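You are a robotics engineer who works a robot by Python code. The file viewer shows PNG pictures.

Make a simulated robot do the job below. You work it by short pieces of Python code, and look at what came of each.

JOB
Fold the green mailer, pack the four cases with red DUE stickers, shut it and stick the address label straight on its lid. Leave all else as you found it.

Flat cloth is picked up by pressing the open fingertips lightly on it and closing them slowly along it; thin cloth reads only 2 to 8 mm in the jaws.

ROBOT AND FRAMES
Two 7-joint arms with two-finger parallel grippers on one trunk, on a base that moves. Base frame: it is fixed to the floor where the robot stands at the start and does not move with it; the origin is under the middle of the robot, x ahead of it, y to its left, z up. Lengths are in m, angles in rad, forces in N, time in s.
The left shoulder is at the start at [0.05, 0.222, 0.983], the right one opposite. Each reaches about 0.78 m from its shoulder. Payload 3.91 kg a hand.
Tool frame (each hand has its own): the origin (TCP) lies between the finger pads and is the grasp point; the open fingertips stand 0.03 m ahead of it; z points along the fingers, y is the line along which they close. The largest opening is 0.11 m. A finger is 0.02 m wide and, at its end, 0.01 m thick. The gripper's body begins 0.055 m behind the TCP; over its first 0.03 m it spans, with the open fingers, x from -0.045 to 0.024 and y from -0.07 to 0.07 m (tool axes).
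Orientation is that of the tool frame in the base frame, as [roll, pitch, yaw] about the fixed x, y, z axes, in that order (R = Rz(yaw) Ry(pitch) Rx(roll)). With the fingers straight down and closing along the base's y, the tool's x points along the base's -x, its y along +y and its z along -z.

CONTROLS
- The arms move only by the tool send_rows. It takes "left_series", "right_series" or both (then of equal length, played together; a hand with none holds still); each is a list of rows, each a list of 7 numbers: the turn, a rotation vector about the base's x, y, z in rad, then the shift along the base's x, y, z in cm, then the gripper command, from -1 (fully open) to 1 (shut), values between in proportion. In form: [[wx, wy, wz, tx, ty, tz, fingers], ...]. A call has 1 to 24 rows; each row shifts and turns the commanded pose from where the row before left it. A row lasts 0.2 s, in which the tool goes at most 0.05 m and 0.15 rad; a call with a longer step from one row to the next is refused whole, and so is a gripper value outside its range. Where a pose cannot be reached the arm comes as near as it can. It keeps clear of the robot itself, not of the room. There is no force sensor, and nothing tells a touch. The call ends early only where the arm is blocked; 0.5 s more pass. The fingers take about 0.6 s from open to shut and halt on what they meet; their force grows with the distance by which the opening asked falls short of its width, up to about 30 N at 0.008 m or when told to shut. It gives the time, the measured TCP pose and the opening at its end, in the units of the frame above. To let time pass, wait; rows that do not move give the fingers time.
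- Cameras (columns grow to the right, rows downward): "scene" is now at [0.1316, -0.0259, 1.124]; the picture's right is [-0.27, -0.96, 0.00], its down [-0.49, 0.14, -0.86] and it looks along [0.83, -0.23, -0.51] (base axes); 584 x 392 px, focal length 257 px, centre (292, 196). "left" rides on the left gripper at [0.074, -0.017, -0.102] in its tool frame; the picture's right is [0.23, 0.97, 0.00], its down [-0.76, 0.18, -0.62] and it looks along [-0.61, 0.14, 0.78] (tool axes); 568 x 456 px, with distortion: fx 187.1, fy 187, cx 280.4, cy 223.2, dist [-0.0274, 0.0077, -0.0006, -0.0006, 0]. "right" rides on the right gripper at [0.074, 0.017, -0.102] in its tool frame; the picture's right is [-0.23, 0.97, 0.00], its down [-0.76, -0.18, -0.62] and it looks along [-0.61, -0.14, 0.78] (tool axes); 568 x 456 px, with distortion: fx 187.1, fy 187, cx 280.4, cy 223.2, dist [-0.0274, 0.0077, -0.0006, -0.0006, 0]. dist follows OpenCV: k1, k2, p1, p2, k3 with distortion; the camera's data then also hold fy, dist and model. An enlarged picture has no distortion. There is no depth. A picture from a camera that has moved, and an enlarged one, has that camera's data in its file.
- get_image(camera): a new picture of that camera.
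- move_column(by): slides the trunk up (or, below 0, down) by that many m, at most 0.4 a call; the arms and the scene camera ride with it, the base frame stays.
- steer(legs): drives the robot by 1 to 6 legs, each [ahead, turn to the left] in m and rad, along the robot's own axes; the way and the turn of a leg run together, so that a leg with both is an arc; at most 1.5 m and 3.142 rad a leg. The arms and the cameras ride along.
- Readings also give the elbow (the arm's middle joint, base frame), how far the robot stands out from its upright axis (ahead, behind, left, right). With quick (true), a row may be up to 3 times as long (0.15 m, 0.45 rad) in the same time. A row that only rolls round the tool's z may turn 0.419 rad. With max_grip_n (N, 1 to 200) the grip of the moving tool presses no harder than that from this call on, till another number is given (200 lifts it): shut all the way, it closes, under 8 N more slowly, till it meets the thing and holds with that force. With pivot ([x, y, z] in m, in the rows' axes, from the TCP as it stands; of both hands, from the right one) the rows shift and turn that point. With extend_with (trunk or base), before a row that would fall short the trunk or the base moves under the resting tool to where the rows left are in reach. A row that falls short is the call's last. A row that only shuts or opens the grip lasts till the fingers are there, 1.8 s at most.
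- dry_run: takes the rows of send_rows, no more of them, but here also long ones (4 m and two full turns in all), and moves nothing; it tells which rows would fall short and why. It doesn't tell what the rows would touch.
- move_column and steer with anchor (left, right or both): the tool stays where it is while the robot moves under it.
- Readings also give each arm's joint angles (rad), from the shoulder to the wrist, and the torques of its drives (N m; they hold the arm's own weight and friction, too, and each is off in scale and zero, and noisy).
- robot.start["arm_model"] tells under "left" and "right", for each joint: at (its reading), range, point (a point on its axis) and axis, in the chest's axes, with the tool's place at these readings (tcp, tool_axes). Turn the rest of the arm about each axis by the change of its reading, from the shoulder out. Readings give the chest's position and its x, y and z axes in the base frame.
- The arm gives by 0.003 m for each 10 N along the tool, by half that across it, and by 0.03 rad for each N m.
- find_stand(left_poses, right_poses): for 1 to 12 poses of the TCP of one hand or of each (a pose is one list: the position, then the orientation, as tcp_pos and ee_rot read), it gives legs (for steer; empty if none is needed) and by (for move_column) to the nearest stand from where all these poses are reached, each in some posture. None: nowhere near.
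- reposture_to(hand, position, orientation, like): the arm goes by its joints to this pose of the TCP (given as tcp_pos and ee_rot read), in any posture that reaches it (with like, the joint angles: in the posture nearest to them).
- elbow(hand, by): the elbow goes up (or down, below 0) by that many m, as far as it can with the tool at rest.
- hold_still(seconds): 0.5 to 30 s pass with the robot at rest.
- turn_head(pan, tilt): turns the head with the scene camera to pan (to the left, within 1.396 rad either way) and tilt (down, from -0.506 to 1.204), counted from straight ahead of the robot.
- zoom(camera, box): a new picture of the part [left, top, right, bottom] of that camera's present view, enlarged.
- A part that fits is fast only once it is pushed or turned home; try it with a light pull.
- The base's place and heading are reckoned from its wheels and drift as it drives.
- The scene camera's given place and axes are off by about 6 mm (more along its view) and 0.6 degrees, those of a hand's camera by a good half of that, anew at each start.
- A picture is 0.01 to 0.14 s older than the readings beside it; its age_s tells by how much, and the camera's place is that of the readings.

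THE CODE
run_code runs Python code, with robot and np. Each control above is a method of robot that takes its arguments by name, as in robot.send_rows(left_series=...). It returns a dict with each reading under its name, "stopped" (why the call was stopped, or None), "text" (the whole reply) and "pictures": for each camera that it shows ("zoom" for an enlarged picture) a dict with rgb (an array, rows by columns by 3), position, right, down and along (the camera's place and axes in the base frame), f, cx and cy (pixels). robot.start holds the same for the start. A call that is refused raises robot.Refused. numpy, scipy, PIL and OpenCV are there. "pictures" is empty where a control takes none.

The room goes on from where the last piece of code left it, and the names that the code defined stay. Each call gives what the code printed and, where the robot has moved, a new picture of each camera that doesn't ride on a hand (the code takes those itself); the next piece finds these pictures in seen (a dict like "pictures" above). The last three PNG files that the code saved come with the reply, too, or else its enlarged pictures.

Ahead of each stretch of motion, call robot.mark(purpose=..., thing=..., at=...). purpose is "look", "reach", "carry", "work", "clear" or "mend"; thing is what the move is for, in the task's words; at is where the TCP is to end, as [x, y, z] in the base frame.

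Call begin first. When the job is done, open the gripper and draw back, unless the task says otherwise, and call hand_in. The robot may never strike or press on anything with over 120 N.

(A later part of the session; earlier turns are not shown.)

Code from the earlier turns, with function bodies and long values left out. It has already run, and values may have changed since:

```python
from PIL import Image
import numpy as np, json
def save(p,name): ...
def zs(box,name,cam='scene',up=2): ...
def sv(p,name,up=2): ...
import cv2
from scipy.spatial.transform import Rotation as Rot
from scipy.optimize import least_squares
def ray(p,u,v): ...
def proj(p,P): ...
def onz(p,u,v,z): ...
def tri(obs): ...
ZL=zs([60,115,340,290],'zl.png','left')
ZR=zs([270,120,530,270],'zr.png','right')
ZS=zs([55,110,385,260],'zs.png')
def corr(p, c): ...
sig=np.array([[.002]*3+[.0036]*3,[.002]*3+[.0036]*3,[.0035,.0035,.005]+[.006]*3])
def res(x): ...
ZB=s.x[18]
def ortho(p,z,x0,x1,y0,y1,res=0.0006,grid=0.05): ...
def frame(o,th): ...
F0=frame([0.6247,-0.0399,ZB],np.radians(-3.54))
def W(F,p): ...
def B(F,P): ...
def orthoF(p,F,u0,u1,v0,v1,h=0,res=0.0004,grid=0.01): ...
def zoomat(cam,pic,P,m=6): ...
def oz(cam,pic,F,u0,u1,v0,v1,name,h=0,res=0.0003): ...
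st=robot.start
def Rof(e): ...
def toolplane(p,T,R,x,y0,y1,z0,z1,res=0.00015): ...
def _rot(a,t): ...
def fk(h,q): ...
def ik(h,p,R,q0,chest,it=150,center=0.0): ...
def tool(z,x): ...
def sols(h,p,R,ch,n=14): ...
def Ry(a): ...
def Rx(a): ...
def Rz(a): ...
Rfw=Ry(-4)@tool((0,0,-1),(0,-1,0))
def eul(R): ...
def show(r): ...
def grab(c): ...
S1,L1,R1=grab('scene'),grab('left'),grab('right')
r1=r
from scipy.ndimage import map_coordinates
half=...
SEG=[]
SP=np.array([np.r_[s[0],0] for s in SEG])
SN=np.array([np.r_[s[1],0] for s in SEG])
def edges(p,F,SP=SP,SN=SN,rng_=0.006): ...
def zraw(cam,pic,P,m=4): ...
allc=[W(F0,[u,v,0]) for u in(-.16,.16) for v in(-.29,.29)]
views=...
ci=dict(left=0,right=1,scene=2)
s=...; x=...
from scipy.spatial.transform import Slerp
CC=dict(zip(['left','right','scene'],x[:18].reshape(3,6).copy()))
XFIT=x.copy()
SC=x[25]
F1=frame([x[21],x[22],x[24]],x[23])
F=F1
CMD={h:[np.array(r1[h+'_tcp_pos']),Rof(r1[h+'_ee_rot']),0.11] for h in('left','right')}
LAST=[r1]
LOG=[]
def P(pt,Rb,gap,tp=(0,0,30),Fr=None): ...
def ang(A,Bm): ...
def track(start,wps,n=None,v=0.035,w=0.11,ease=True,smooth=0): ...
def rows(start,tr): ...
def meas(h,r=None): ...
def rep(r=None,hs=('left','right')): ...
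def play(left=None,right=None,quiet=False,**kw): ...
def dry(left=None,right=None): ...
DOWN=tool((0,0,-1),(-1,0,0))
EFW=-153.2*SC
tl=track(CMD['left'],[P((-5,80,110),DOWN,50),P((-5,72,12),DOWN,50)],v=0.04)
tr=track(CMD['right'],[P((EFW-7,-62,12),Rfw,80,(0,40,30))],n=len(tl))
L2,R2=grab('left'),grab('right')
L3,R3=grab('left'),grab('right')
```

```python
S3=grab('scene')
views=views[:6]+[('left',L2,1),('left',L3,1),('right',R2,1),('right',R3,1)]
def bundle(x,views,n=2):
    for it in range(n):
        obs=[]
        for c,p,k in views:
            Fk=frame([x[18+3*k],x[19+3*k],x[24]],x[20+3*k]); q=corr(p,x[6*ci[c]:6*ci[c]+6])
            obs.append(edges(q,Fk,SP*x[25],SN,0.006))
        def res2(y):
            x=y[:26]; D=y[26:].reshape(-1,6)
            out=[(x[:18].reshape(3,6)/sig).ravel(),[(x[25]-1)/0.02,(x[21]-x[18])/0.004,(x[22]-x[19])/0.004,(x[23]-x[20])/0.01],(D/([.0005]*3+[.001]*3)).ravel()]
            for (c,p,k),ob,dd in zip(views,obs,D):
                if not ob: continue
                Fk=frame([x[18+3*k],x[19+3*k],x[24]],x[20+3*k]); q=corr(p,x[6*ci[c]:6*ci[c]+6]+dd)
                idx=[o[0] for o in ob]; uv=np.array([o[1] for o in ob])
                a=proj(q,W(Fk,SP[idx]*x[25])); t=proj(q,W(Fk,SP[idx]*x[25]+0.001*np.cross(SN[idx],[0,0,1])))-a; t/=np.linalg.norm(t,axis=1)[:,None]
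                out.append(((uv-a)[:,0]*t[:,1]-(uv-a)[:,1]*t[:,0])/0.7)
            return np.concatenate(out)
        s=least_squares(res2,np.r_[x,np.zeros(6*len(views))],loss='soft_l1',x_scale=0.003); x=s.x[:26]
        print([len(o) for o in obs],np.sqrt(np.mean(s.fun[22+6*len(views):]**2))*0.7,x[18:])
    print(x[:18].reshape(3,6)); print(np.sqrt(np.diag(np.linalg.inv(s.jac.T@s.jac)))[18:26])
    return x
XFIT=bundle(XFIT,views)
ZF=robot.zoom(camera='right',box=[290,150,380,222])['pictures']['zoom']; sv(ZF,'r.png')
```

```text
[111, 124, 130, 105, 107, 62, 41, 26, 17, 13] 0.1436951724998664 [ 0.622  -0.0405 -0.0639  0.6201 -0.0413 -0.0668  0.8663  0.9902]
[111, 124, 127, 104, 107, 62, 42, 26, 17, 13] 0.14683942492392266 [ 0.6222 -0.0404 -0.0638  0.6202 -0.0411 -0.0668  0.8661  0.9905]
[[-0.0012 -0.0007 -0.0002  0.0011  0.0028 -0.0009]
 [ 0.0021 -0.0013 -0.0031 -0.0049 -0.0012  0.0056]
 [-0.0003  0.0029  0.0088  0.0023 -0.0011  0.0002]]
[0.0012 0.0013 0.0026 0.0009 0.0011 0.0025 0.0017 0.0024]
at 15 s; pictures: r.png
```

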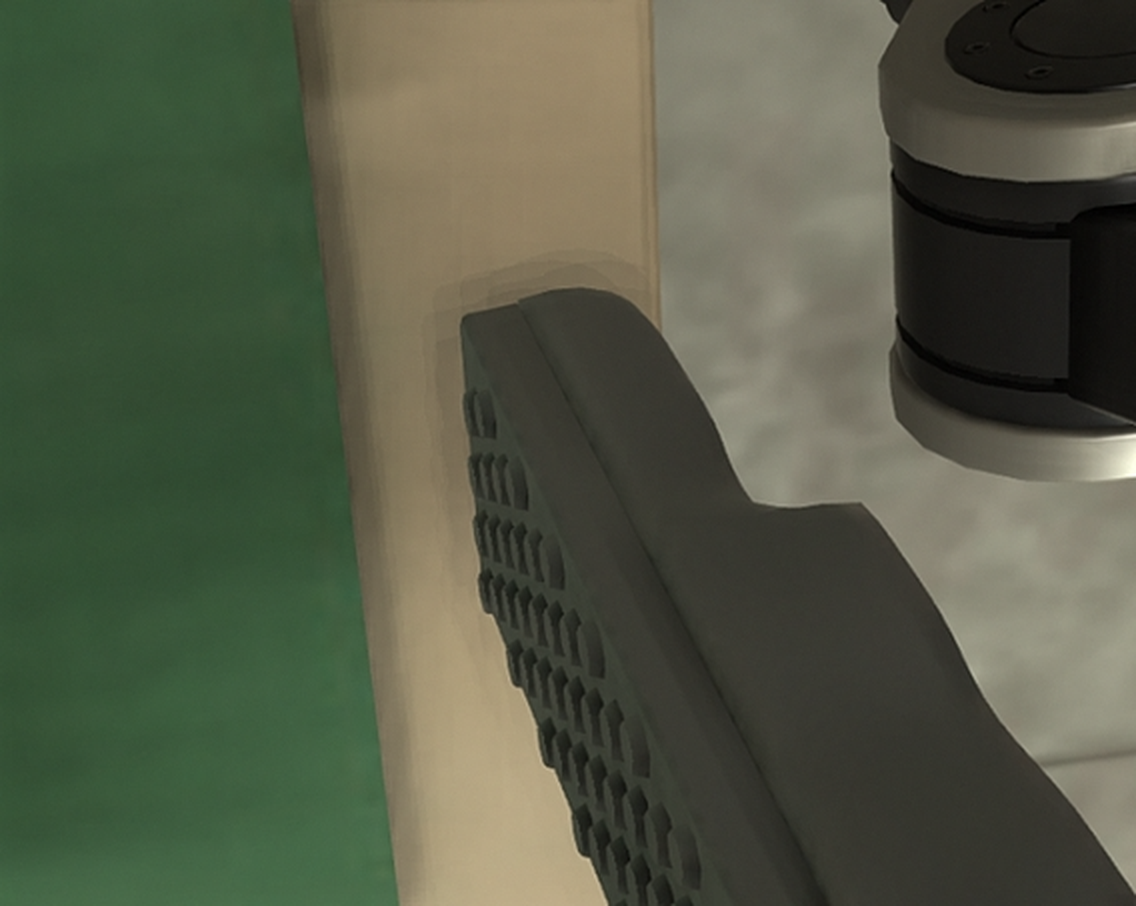

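```python
CC=dict(zip(['left','right','scene'],XFIT[:18].reshape(3,6).copy())); SC=XFIT[25]
def ontool(p,cam,h,uv,axis,val,r=None,cc=True):
    T,R=meas(h,r); o,d=ray(corr(p,CC[cam]) if cc else p,*uv); o=(o-T)@R; d=d@R
    return (o+d*(val/1000-o[axis])/d[axis])*1000
ZLf=robot.zoom(camera='left',box=[200,130,400,270])['pictures']['zoom']
for cc in (True,False):
    print('cc',cc)
    for uv in [(268,328),(641,410)]: print(' L50',[ontool(ZLf,'left','left',np.array(uv)/2,2,z,cc=cc).round(1) for z in(26,30)])
    print(' L50far',[ontool(ZLf,'left','left',np.array((597,522))/2,2,z,cc=cc).round(1) for z in(26,30)])
    print(' L110',[ontool(ZL,'left','left',np.array(uv)/2,2,z,st,cc=cc).round(1) for uv in[(598,318),(598,412)] for z in(26,30)])
    print(' R80',[ontool(ZF,'right','right',np.array((462,317))/2,2,z,cc=cc).round(1) for z in(26,30)])
    print(' R80b',[ontool(R3,'right','right',np.array(uv)/2,2,z,cc=cc).round(1) for uv in[(449,394),(467,430)] for z in(26,30)])
F=frame([XFIT[21],XFIT[22],XFIT[24]],XFIT[23])
print('edge',[(B(F,onz(corr(ZF,CC['right']),u/2,v/2,F['o'][2]))*1000).round(1) for u,v in[(293,5),(345,450),(399,900)]], -153.2*SC)
print('table edge',(B(F,onz(corr(ZF,CC['right']),655/2,100/2,F['o'][2]-0.003))*1000).round(1))
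T,R=meas('right'); print('E',B(F,T+R@np.array([0,0.04,0.026]))*1000)
sv(robot.zoom(camera='scene',box=[215,165,285,215])['pictures']['zoom'],'s.png')
```

```text
cc True
 L50 [array([  9.7, -28.6,  26. ]), array([  7.7, -28.9,  30. ])]
 L50 [array([ 9.2, 23.2, 26. ]), array([ 7.2, 24.6, 30. ])]
 L50far [array([-10.3,  23.2,  26. ]), array([-12.9,  24.5,  30. ])]
 L110 [array([ 10.7, -57.3,  26. ]), array([  8.8, -58.6,  30. ]), array([ -8.7, -57.6,  26. ]), array([-11.3, -58.8,  30. ])]
 R80 [array([10. , 40.1, 26. ]), array([ 8. , 40.7, 30. ])]
 R80b [array([ 10.2, -41.3,  26. ]), array([  8.2, -43.2,  30. ]), array([ -8.3, -41.2,  26. ]), array([-10.8, -43.1,  30. ])]
cc False
 L50 [array([  9. , -27.7,  26. ]), array([  7., -28.,  30.])]
 L50 [array([ 8.4, 24.3, 26. ]), array([ 6.4, 25.6, 30. ])]
 L50far [array([-11.1,  24.2,  26. ]), array([-13.7,  25.5,  30. ])]
 L110 [array([ 10.1, -56.5,  26. ]), array([  8.1, -57.7,  30. ]), array([ -9.4, -56.8,  26. ]), array([-12., -58.,  30.])]
 R80 [array([ 9.4, 37.2, 26. ]), array([ 7.4, 37.9, 30. ])]
 R80b [array([  9.1, -43. ,  26. ]), array([  7.1, -44.9,  30. ]), array([ -9. , -42.7,  26. ]), array([-11.6, -44.6,  30. ])]
edge [array([-152.4,  -85.4,    0. ]), array([-152.3,  -53.9,    0. ]), array([-152.3,  -12.4,    0. ])] -151.7445000507766
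table edge [-174.5  -73.5   -3. ]
E [-159.3662  -61.6464   18.8814]
at 15 s; pictures: s.png
```

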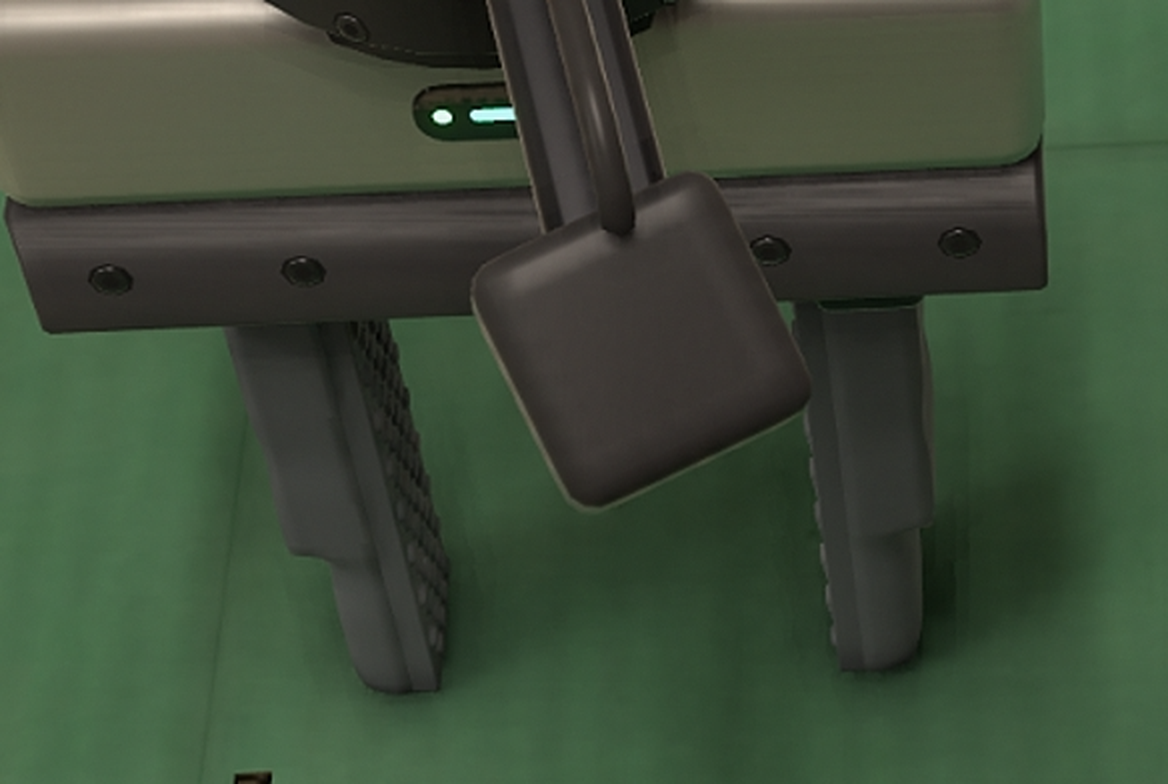

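```python
TIP=26
def P(pt,Rb,gap,tp=(0,0,TIP),Fr=None):
    Fr=Fr or F; R=Fr['R']@Rb
    return [W(Fr,np.array(pt,float)/1000)-R@np.array(tp,float)/1000,R,gap/1000]
def tp(h,t=(0,0,TIP),cmd=False):
    p,R=CMD[h][:2] if cmd else meas(h); return (B(F,p+R@np.array(t,float)/1000)*1000).round(1)
def rep(r=None,hs=('left','right')):
    r=r or LAST[0]
    for h in hs:
        p,R=meas(h,r); c=CMD[h]
        print('%5s tip'%h,(B(F,p+R[:,2]*TIP/1000)*1000).round(1),'err',((p-c[0])@F['R']*1000).round(1),'rot',np.degrees(Rot.from_matrix(R@c[1].T).as_rotvec()@F['R']).round(1),'w',r[h+'_grip_width'],'q',np.round(r[h+'_joint angles'],2),'tq',r[h+'_joint torques'])
    print('  t',r['t'],'stopped',r['stopped'],'chest',r['chest position'])
def shifted(h,d,gap=None):
    c=CMD[h]; return [c[0]+F['R']@np.array(d,float)/1000,c[1],c[2] if gap is None else gap/1000]
Ef=(0,40,TIP)
tr=[P((-157.5,-62,w_),Rfw,80,Ef) for w_ in(9,1,-3.8,-4.2)]+[P((-153.5,-62,-4.0),Rfw,80,Ef),P((-149.5,-62,-3.6),Rfw,80,Ef)]
robot.mark(purpose='work',thing='fold the front wall of the green mailer up',at=tr[-1][0].tolist())
play([shifted('left',(0,0,-2)),shifted('left',(0,0,-4))],tr)
print('E',tp('right',Ef))
zs([290,150,380,222],'r.png','right'); sv(robot.zoom(camera='scene',box=[290,235,380,295])['pictures']['zoom'],'s.png',1.5)
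```

```text
left tip [-5.1 70.9 -0.1] err [-0.6 -0.6  4.5] rot [-0.1 -0.1  0.1] w 0.0497 q [ 1.74  0.18 -2.14  1.49 -1.34  1.06 -2.  ] tq [8.74, -0.75, 2.85, -1.08, -0.18, -0.64, -0.05]
right tip [-112.9  -59.6    0.3] err [-3.   2.4  1.2] rot [-0.1  0.7  0.4] w 0.0809 q [ 1.4   0.61 -1.76  2.13  1.25 -1.41  0.06] tq [9.66, 2.19, 3.01, 0.37, -1.17, -0.4, -0.09]
  t 16.9 stopped None chest [0.1666, 0.0015, 1.1807]
E [-152.8  -59.9   -2. ]
at 17 s; pictures: scene, r.png, s.png
```

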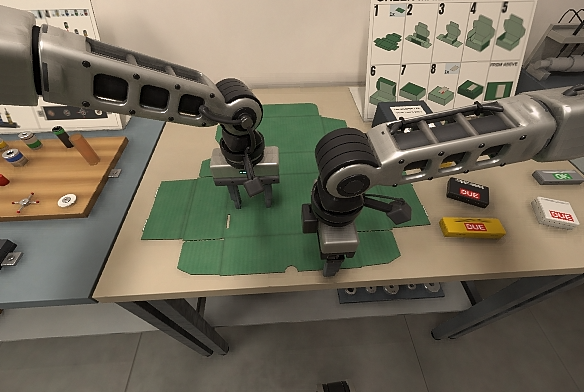

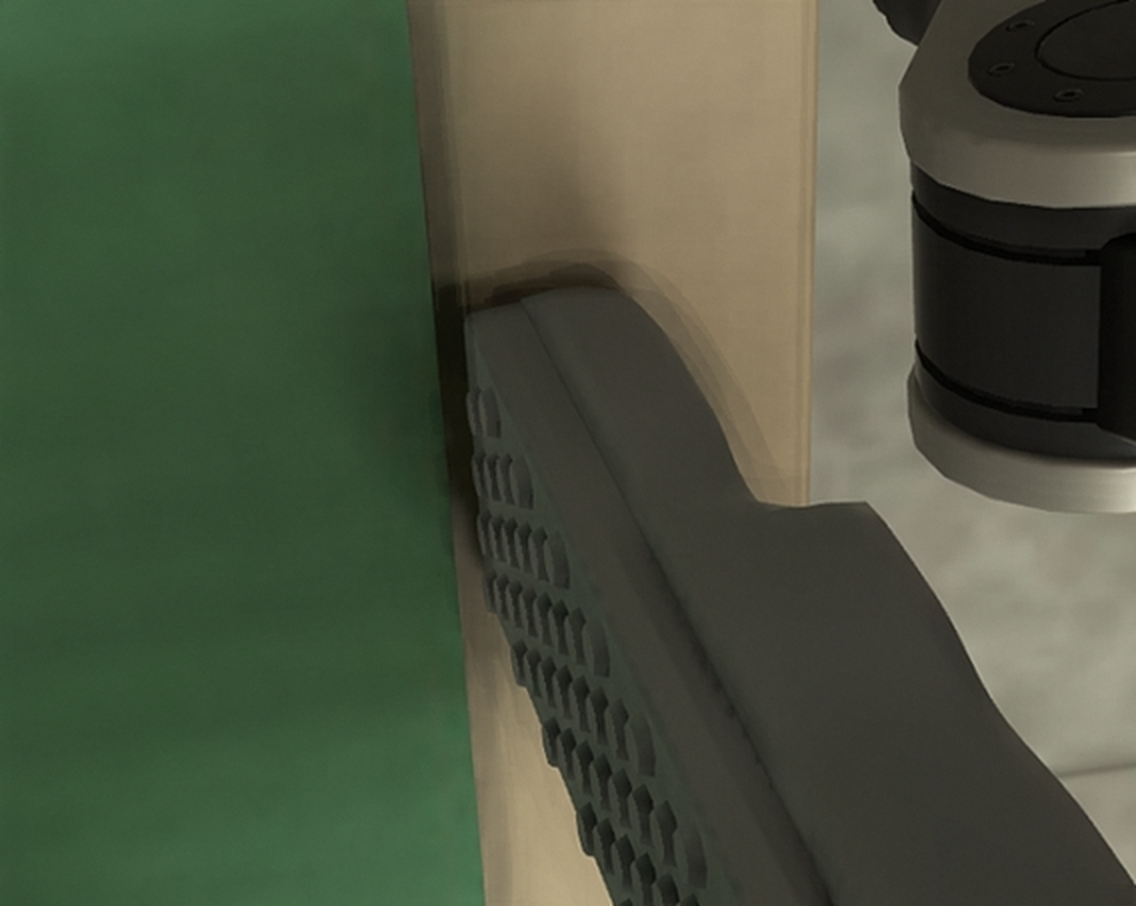

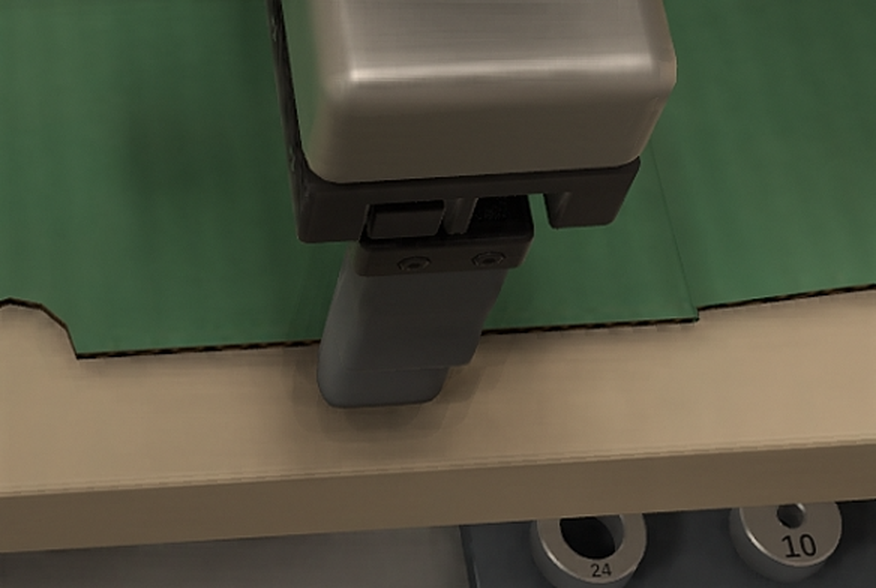

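```python
play(right=[P((-148,-62,-3.2),Rfw,80,Ef),P((-146.5,-62,-3.2),Rfw,80,Ef)])
print('E',tp('right',Ef))
zs([290,150,380,222],'r.png','right')
```

```text
left tip [-5.  70.9 -0.1] err [-0.5 -0.6  4.5] rot [-0.1 -0.1  0.1] w 0.0497 q [ 1.74  0.18 -2.14  1.49 -1.34  1.06 -2.  ] tq [8.68, -1.28, 3.34, -0.74, -0.11, -0.55, -0.01]
right tip [-110.7  -60.3    0.6] err [-3.6  1.7  1.1] rot [-0.   1.   0.1] w 0.0807 q [ 1.4   0.61 -1.76  2.12  1.25 -1.41  0.05] tq [10.59, 1.49, 3.75, -1.68, -1.64, -0.2, -0.13]
  t 17.5 stopped None chest [0.1664, 0.0015, 1.1807]
E [-150.6  -60.4   -1.5]
at 18 s; pictures: scene, r.png
```

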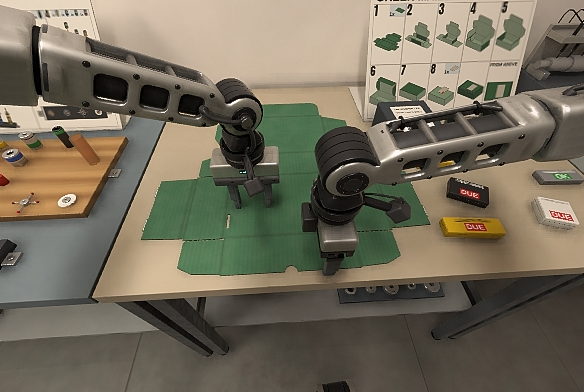

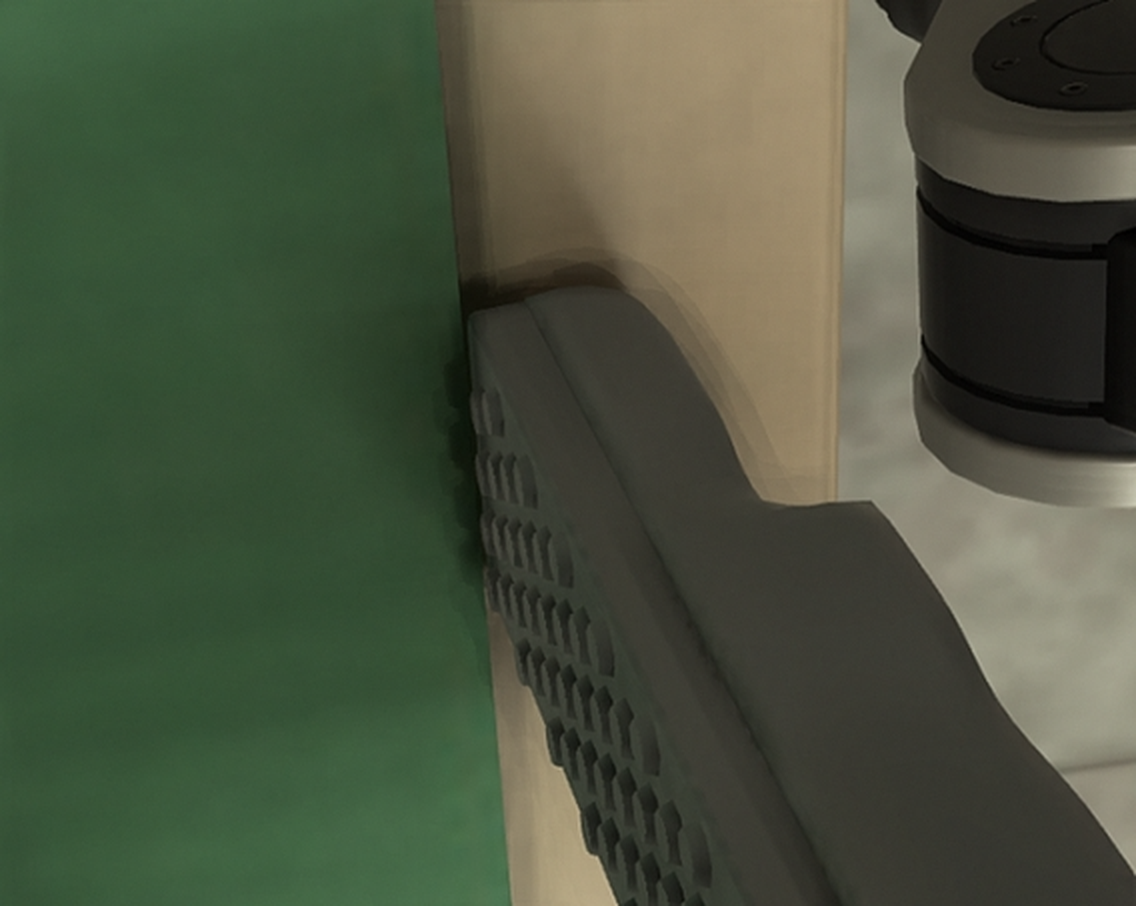

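```python
def arcF(th,R,h=(-79.2,-1.0)):
    t=np.radians(th); return (h[0]-R*np.cos(t),-62,h[1]+R*np.sin(t))
play(right=[P(arcF(t,R_),Rfw,80,Ef) for t,R_ in[(1.5,66.8),(6,66.8),(13,67),(21,67.2),(30,67.5)]])
print('E',tp('right',Ef))
sv(grab('right'),'r.png'); sv(robot.zoom(camera='scene',box=[160,190,420,300])['pictures']['zoom'],'s.png',2)
```

```text
left tip [-4.  70.3  1.2] err [ 0.4 -1.2  5.8] rot [-0.1 -0.2  0.2] w 0.0497 q [ 1.74  0.18 -2.14  1.49 -1.34  1.06 -2.  ] tq [8.77, -0.43, 2.51, -0.35, -0.06, -0.32, -0.06]
right tip [-98.  -60.5  35.7] err [-0.1  1.6  0.1] rot [-0.1  0.2 -0.1] w 0.0798 q [ 1.47  0.62 -1.7   2.13  1.34 -1.46  0.03] tq [9.46, 1.38, 3.47, 1.2, -0.16, -0.15, -0.14]
  t 19.7 stopped None chest [0.1671, 0.0013, 1.1807]
E [-137.9  -60.4   33. ]
at 20 s; pictures: scene, r.png, s.png
```

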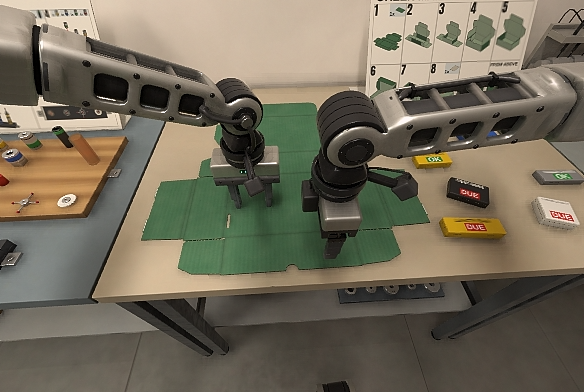

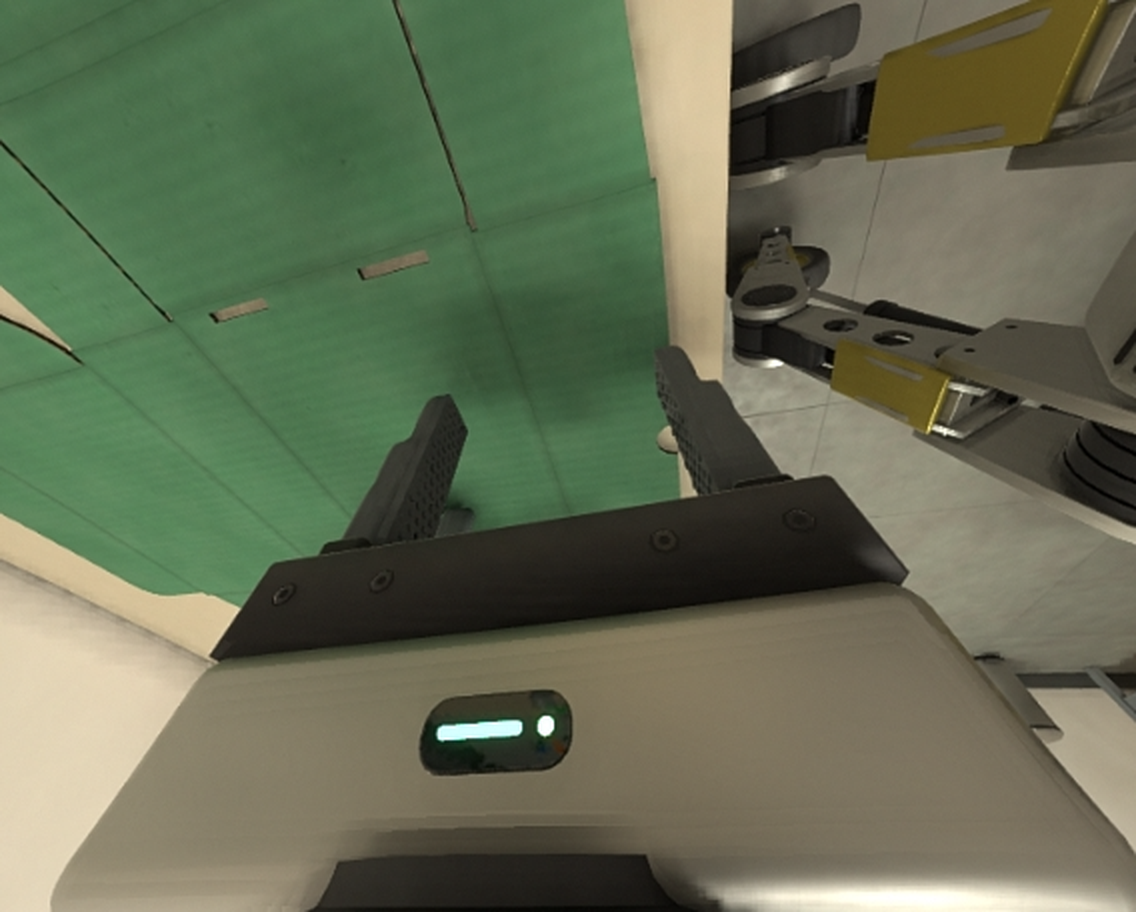

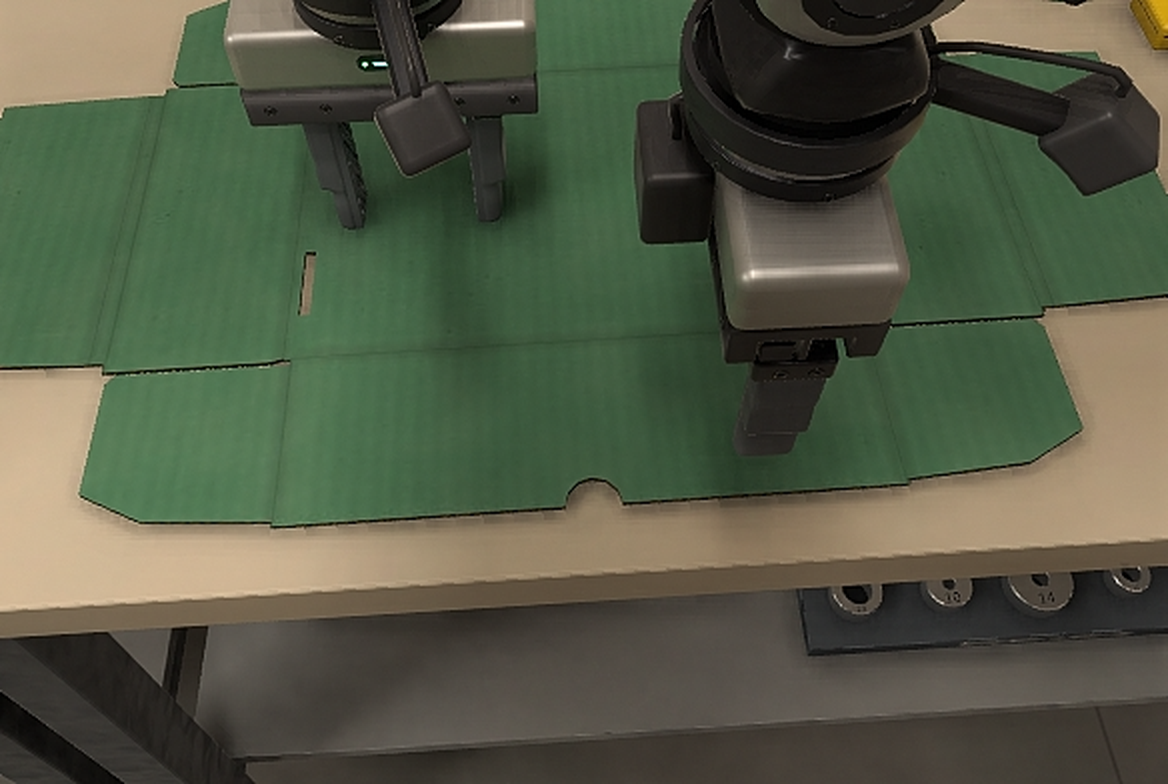

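```python
def fitblank(vs,F0_,mask=None,freez=False):
    x=np.r_[F0_['o'][:2],F0_['th'],F0_['o'][2]]; sp=SP*SC; sn=SN
    if mask is not None: sp=sp[mask]; sn=sn[mask]
    for rg in(0.010,0.006,0.004):
        Fk=frame([x[0],x[1],x[3]],x[2]); obs=[edges(q,Fk,sp,sn,rg) for q in vs]
        def rs(x):
            Fk=frame([x[0],x[1],x[3]],x[2]); out=[[(x[3]-F0_['o'][2])/(0.01 if freez else 1e-5)]]
            for q,ob in zip(vs,obs):
                if not ob: continue
                idx=[o[0] for o in ob]; uv=np.array([o[1] for o in ob])
                a=proj(q,W(Fk,sp[idx])); t=proj(q,W(Fk,sp[idx]+0.001*np.cross(sn[idx],[0,0,1])))-a; t/=np.linalg.norm(t,axis=1)[:,None]
                out.append((uv-a)[:,0]*t[:,1]-(uv-a)[:,1]*t[:,0])
            return np.concatenate(out)
        s=least_squares(rs,x,loss='soft_l1',f_scale=0.5,x_scale=0.003); x=s.x
    Fn=frame([x[0],x[1],x[3]],x[2])
    print('n',[len(o) for o in obs],'rms',np.sqrt(np.mean(s.fun**2)).round(2),'shift',(B(F0_,Fn['o'])*1000).round(1),'dth',np.degrees(x[2]-F0_['th']).round(2))
    return Fn
def cg(c): return corr(grab(c),CC[c])
def cz(c,box): return corr(robot.zoom(camera=c,box=box)['pictures']['zoom'],CC[c])
Sz=cz('scene',[130,140,440,290]); Lc=cg('left'); Rc=cg('right')
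for vs in([corr(S3,CC['scene'])],[Sz],[Lc],[Rc],[Sz,Lc,Rc]): Fn=fitblank(vs,F)
Image.fromarray(orthoF(Sz,Fn,-0.19,0.17,-0.3,0.3,res=0.0005)).save('a.png')
zs([200,130,400,270],'l.png','left')
sv(robot.zoom(camera='scene',box=[335,240,405,287])['pictures']['zoom'],'s.png',2)
```

```text
n [90] rms 0.08 shift [ 0.6 -0.1  0. ] dth 0.04
n [75] rms 0.33 shift [ 2.8 -0.1  0. ] dth 0.59
n [26] rms 0.13 shift [ 1.5  0.  -0. ] dth 0.43
n [13] rms 0.74 shift [ 3.4  8.4 -0. ] dth 0.33
n [77, 26, 14] rms 0.45 shift [ 2.9 -0.   0. ] dth 0.69
at 20 s; pictures: a.png, l.png, s.png
```

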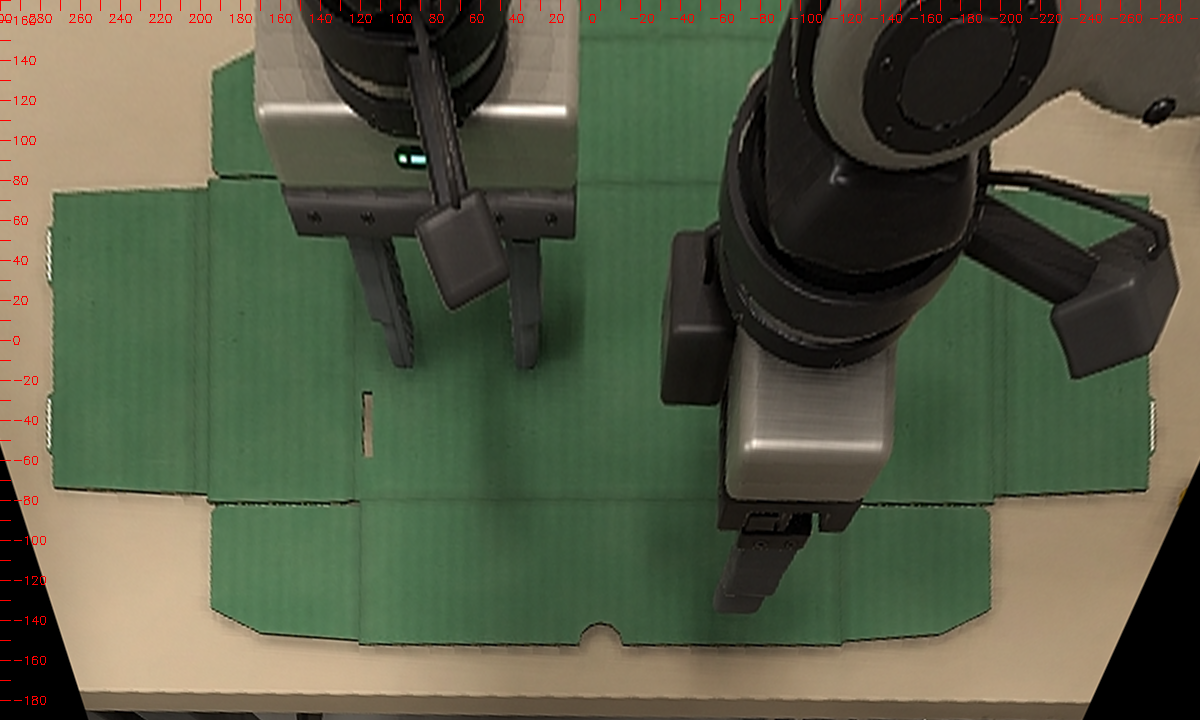

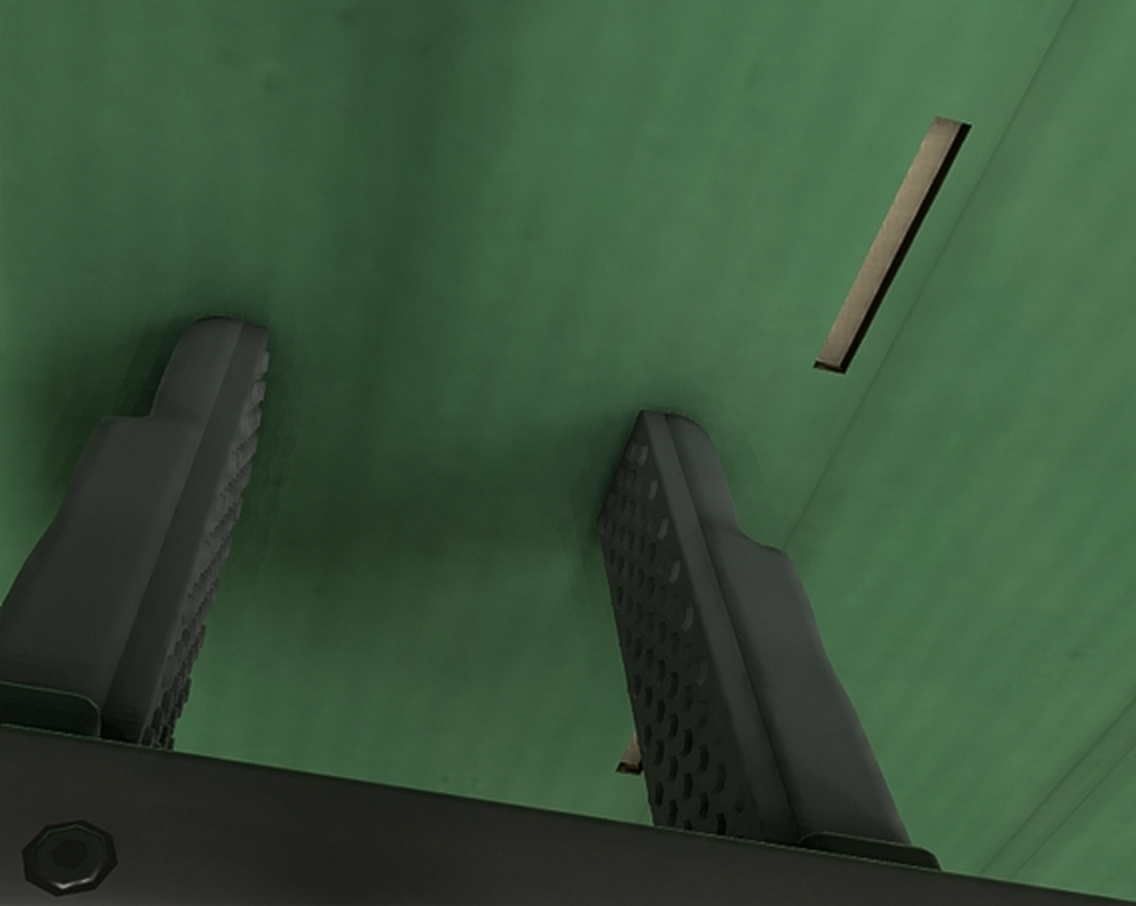

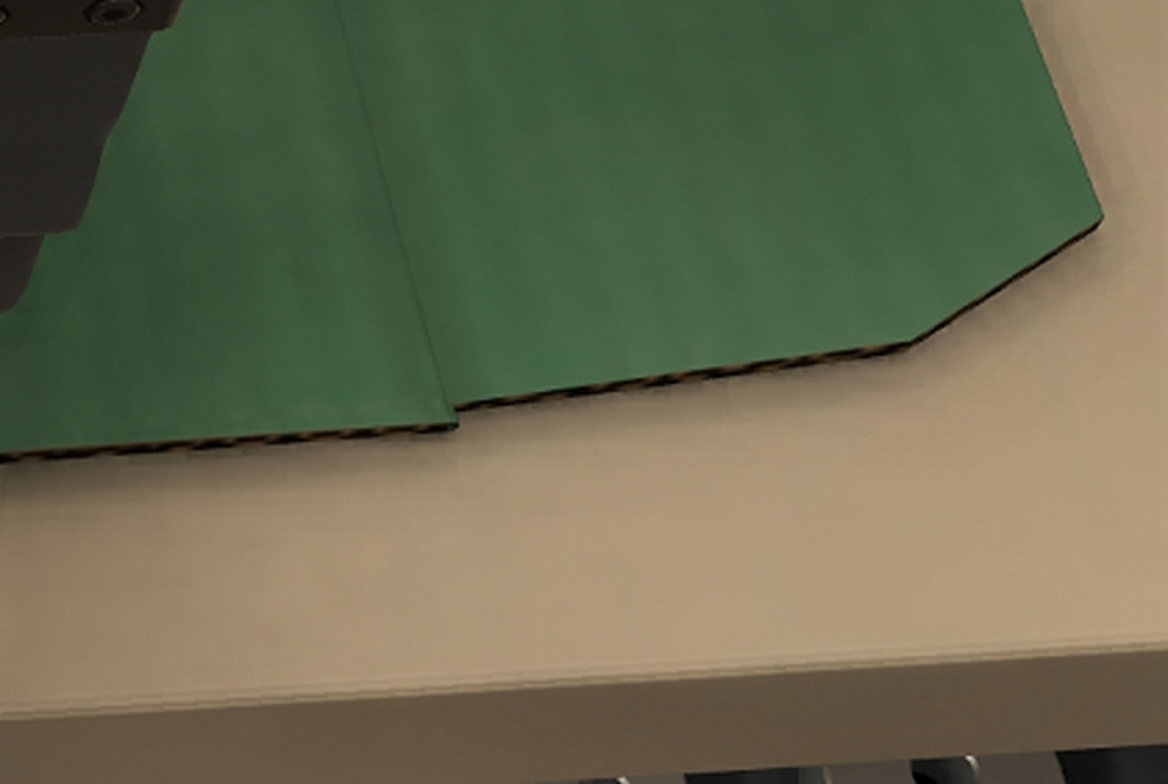

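```python
TH=2.4
def mir(poly): return [(u,-v) for u,v in poly]
ear=[(81.5,120),(81.5,191),(84.5,194.1),(134.2,194.1),(146.4,169.4),(149.9,120)]
dust=[(153,111.4),(155,124),(163,137),(185,157),(216,175.3),(276,175.3),(298,111.4)]
inner=[(-76.4,203),(-73.3,273.4),(-57,273.4),(-54,276.3),(-29,276.3),(-26,273.4),(26,273.4),(29,276.3),(54,276.3),(57,273.4),(73.3,273.4),(76.4,203)]
# name:(parent, hinge point(u,v), outward direction, polygon)
PAN={'floor':(None,None,None,[(-79.2,-122.6),(-79.2,122.6),(79.2,122.6),(79.2,-122.6)]),
'front':('floor',(-79.2,0),(-1,0),[(-79.2,-120),(-151.7,-120),(-151.7,-11),(-142,0),(-151.7,11),(-151.7,120),(-79.2,120)]),
'back':('floor',(79.2,0),(1,0),[(79.2,-120),(151.7,-120),(151.7,120),(79.2,120)]),
'lid':('back',(151.7,0),(1,0),[(151.7,-111.4),(304,-111.4),(304,111.4),(151.7,111.4)]),
'tuck':('lid',(304,0),(1,0),[(304,-107),(355,-107),(366,-102),(371,-90),(371,90),(366,102),(355,107),(304,107)])}
for s_,sg in(('L',1),('R',-1)):
    m=(lambda p:p) if sg>0 else mir
    PAN['fe'+s_]=('front',(0,120*sg),(0,sg),m([(-u,v) for u,v in ear]))
    PAN['be'+s_]=('back',(0,120*sg),(0,sg),m(ear))
    PAN['du'+s_]=('lid',(0,111.4*sg),(0,sg),m(dust))
    PAN['so'+s_]=('floor',(0,122.6*sg),(0,sg),m([(-80.5,122.6),(-80.5,196.1),(80.5,196.1),(80.5,122.6)]))
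    PAN['st'+s_]=('so'+s_,(0,196.1*sg),(0,sg),m([(-76.5,196.1),(-76.5,203),(76.5,203),(76.5,196.1)]))
    PAN['si'+s_]=('st'+s_,(0,203*sg),(0,sg),m(inner))
A={k:0.0 for k in PAN}
def xf(n,A):
    par,hp,d,_=PAN[n]
    if par is None: return np.eye(3),np.zeros(3)
    R0,t0=xf(par,A); h=np.array([*hp,-TH/2]); R=_rot(np.cross([*d,0],[0,0,1]),np.radians(A[n]))
    return R0@R,t0+R0@(h-R@h)
def pp(n,pt,A_=None):
    R,t=xf(n,A_ or A); pt=np.array(pt,float)
    if pt.shape[-1]==2: pt=np.concatenate([pt,np.zeros(pt.shape[:-1]+(1,))],-1)
    return pt@R.T+t
def overlay(p,name,Fr=None,A_=None,up=2,only=None):
    im=cv2.resize(p['rgb'],None,fx=up,fy=up,interpolation=cv2.INTER_CUBIC); Fr=Fr or F
    for n in PAN:
        if only and n not in only: continue
        poly=np.array(PAN[n][3],float); poly=np.vstack([poly,poly[:1]])
        dense=np.vstack([np.linspace(a,b,max(2,int(np.linalg.norm(b-a)/4))) for a,b in zip(poly,poly[1:])])
        Pw=W(Fr,pp(n,dense,A_)/1000); d=Pw-p['position']; ok=(d@p['along'])/np.linalg.norm(d,axis=1)>0.3
        for q in (proj(p,Pw)*up)[ok]:
            if abs(q).max()<5000: cv2.circle(im,(int(q[0]),int(q[1])),1,(255,40,200),-1)
    Image.fromarray(im).save(name)
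def fitpts(obs,free,Fr=None,A_=None,pose=True):
    "obs: (pic,panel,flat point,(u,v) in 2x picture)"
    Fr=Fr or F; A0=dict(A_ or A)
    def un(x):
        Fk=frame(W(Fr,[x[0]/1000,x[1]/1000,0]),Fr['th']+np.radians(x[2])); Ak=dict(A0); Ak.update(zip(free,x[3:])); return Fk,Ak
    def rs(x):
        Fk,Ak=un(x); return np.concatenate([proj(p,W(Fk,pp(n,pt,Ak)/1000))*2-uv for p,n,pt,uv in obs]+[x[:3]*(0.02 if pose else 100)])
    s=least_squares(rs,np.r_[0,0,0,[A0[k] for k in free]]); Fk,Ak=un(s.x)
    print('pose',s.x[:3].round(1),{k:round(Ak[k],1) for k in free},'res',s.fun[:-3].round(0)); return Fk,Ak
Fk,Ak=fitpts([(Rc,'front',(-151.7,-120),(657,179)),(Rc,'front',(-151.7,-11),(673,425)),(Rc,'floor',(-79.2,-120),(473,231)),(Rc,'floor',(79.2,-120),(171,320)),(Rc,'back',(151.7,-111.4),(80,361))],['front'])
overlay(Rc,'r.png',Fk,Ak)
```

```text
pose [ 3.5 -1.4  0.1] {'front': np.float64(-0.6)} res [ 2.  1.  2. -2. -2.  1. -3. -1.  0.  2.]
at 20 s; pictures: r.png
```

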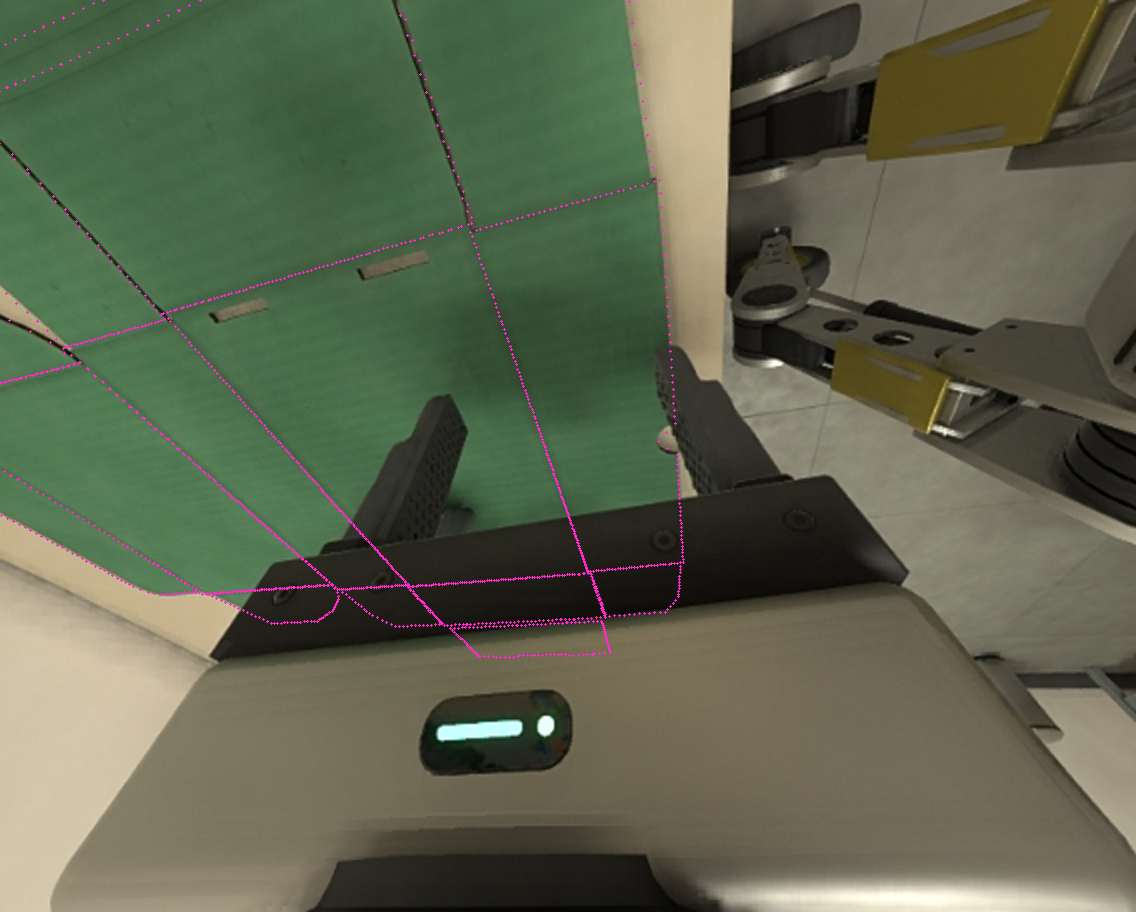

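```python
F=frame(W(F,[0.0026,-0.0005,0]),F['th']+np.radians(0.45))
VF=-35
tr=track(CMD['right'],[P((-158,-45,14),Rfw,80,Ef),P((-156.5,VF,-1),Rfw,80,Ef)],n=4)+[P((-155,VF,-4),Rfw,80,Ef),P((-150,VF,-3.8),Rfw,80,Ef),P((-145.5,VF,-3.4),Rfw,80,Ef)]
robot.mark(purpose='mend',thing='front wall of the green mailer',at=tr[-1][0].tolist())
play([shifted('left',(0,0,-1.5)),shifted('left',(0,0,-3))],tr)
print('E',tp('right',Ef))
zs([290,150,380,222],'r0.png','right')
play(right=[P((-145.5,VF,0),Rfw,80,Ef),P((-145.3,VF,3.5),Rfw,80,Ef)])
print('E',tp('right',Ef))
zs([290,150,380,222],'r1.png','right')
sv(robot.zoom(camera='scene',box=[270,235,360,295])['pictures']['zoom'],'s.png',2)
```

```text
left tip [-6.  70.9  1.2] err [ 0.4 -1.2  8.8] rot [ 0.  -0.4  0.4] w 0.0497 q [ 1.74  0.18 -2.13  1.49 -1.34  1.06 -2.  ] tq [6.84, -0.52, 1.24, 0.09, -0.06, -0.32, -0.09]
right tip [-111.3  -33.6    0.9] err [-5.2  1.4  1.6] rot [-0.   1.1  0.1] w 0.0815 q [ 1.41  0.52 -1.75  2.06  1.28 -1.41  0.07] tq [11.34, 2.06, 4.06, -2.6, -2.27, -0.31, -0.1]
  t 21.6 stopped None chest [0.1666, -0.0003, 1.1787]
E [-151.2  -33.6   -1.1]
 left tip [-4.  71.9  0.9] err [ 2.3 -0.2  8.5] rot [-0.  -0.4  0.4] w 0.0499 q [ 1.74  0.18 -2.13  1.49 -1.34  1.06 -2.  ] tq [6.72, -0.64, 1.24, 0.74, 0.06, -0.31, -0.08]
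right tip [-109.9  -35.9    4.9] err [-4.2 -0.8 -1.3] rot [-0.3  0.6  0.1] w 0.0811 q [ 1.42  0.52 -1.74  2.07  1.28 -1.43  0.07] tq [12.21, 1.47, 4.95, -0.26, -1.51, 0.02, 0.05]
  t 22.4 stopped None chest [0.1671, -0.0005, 1.1787]
E [-149.9  -36.     2.6]
at 22 s; pictures: scene, r0.png, r1.png, s.png
```

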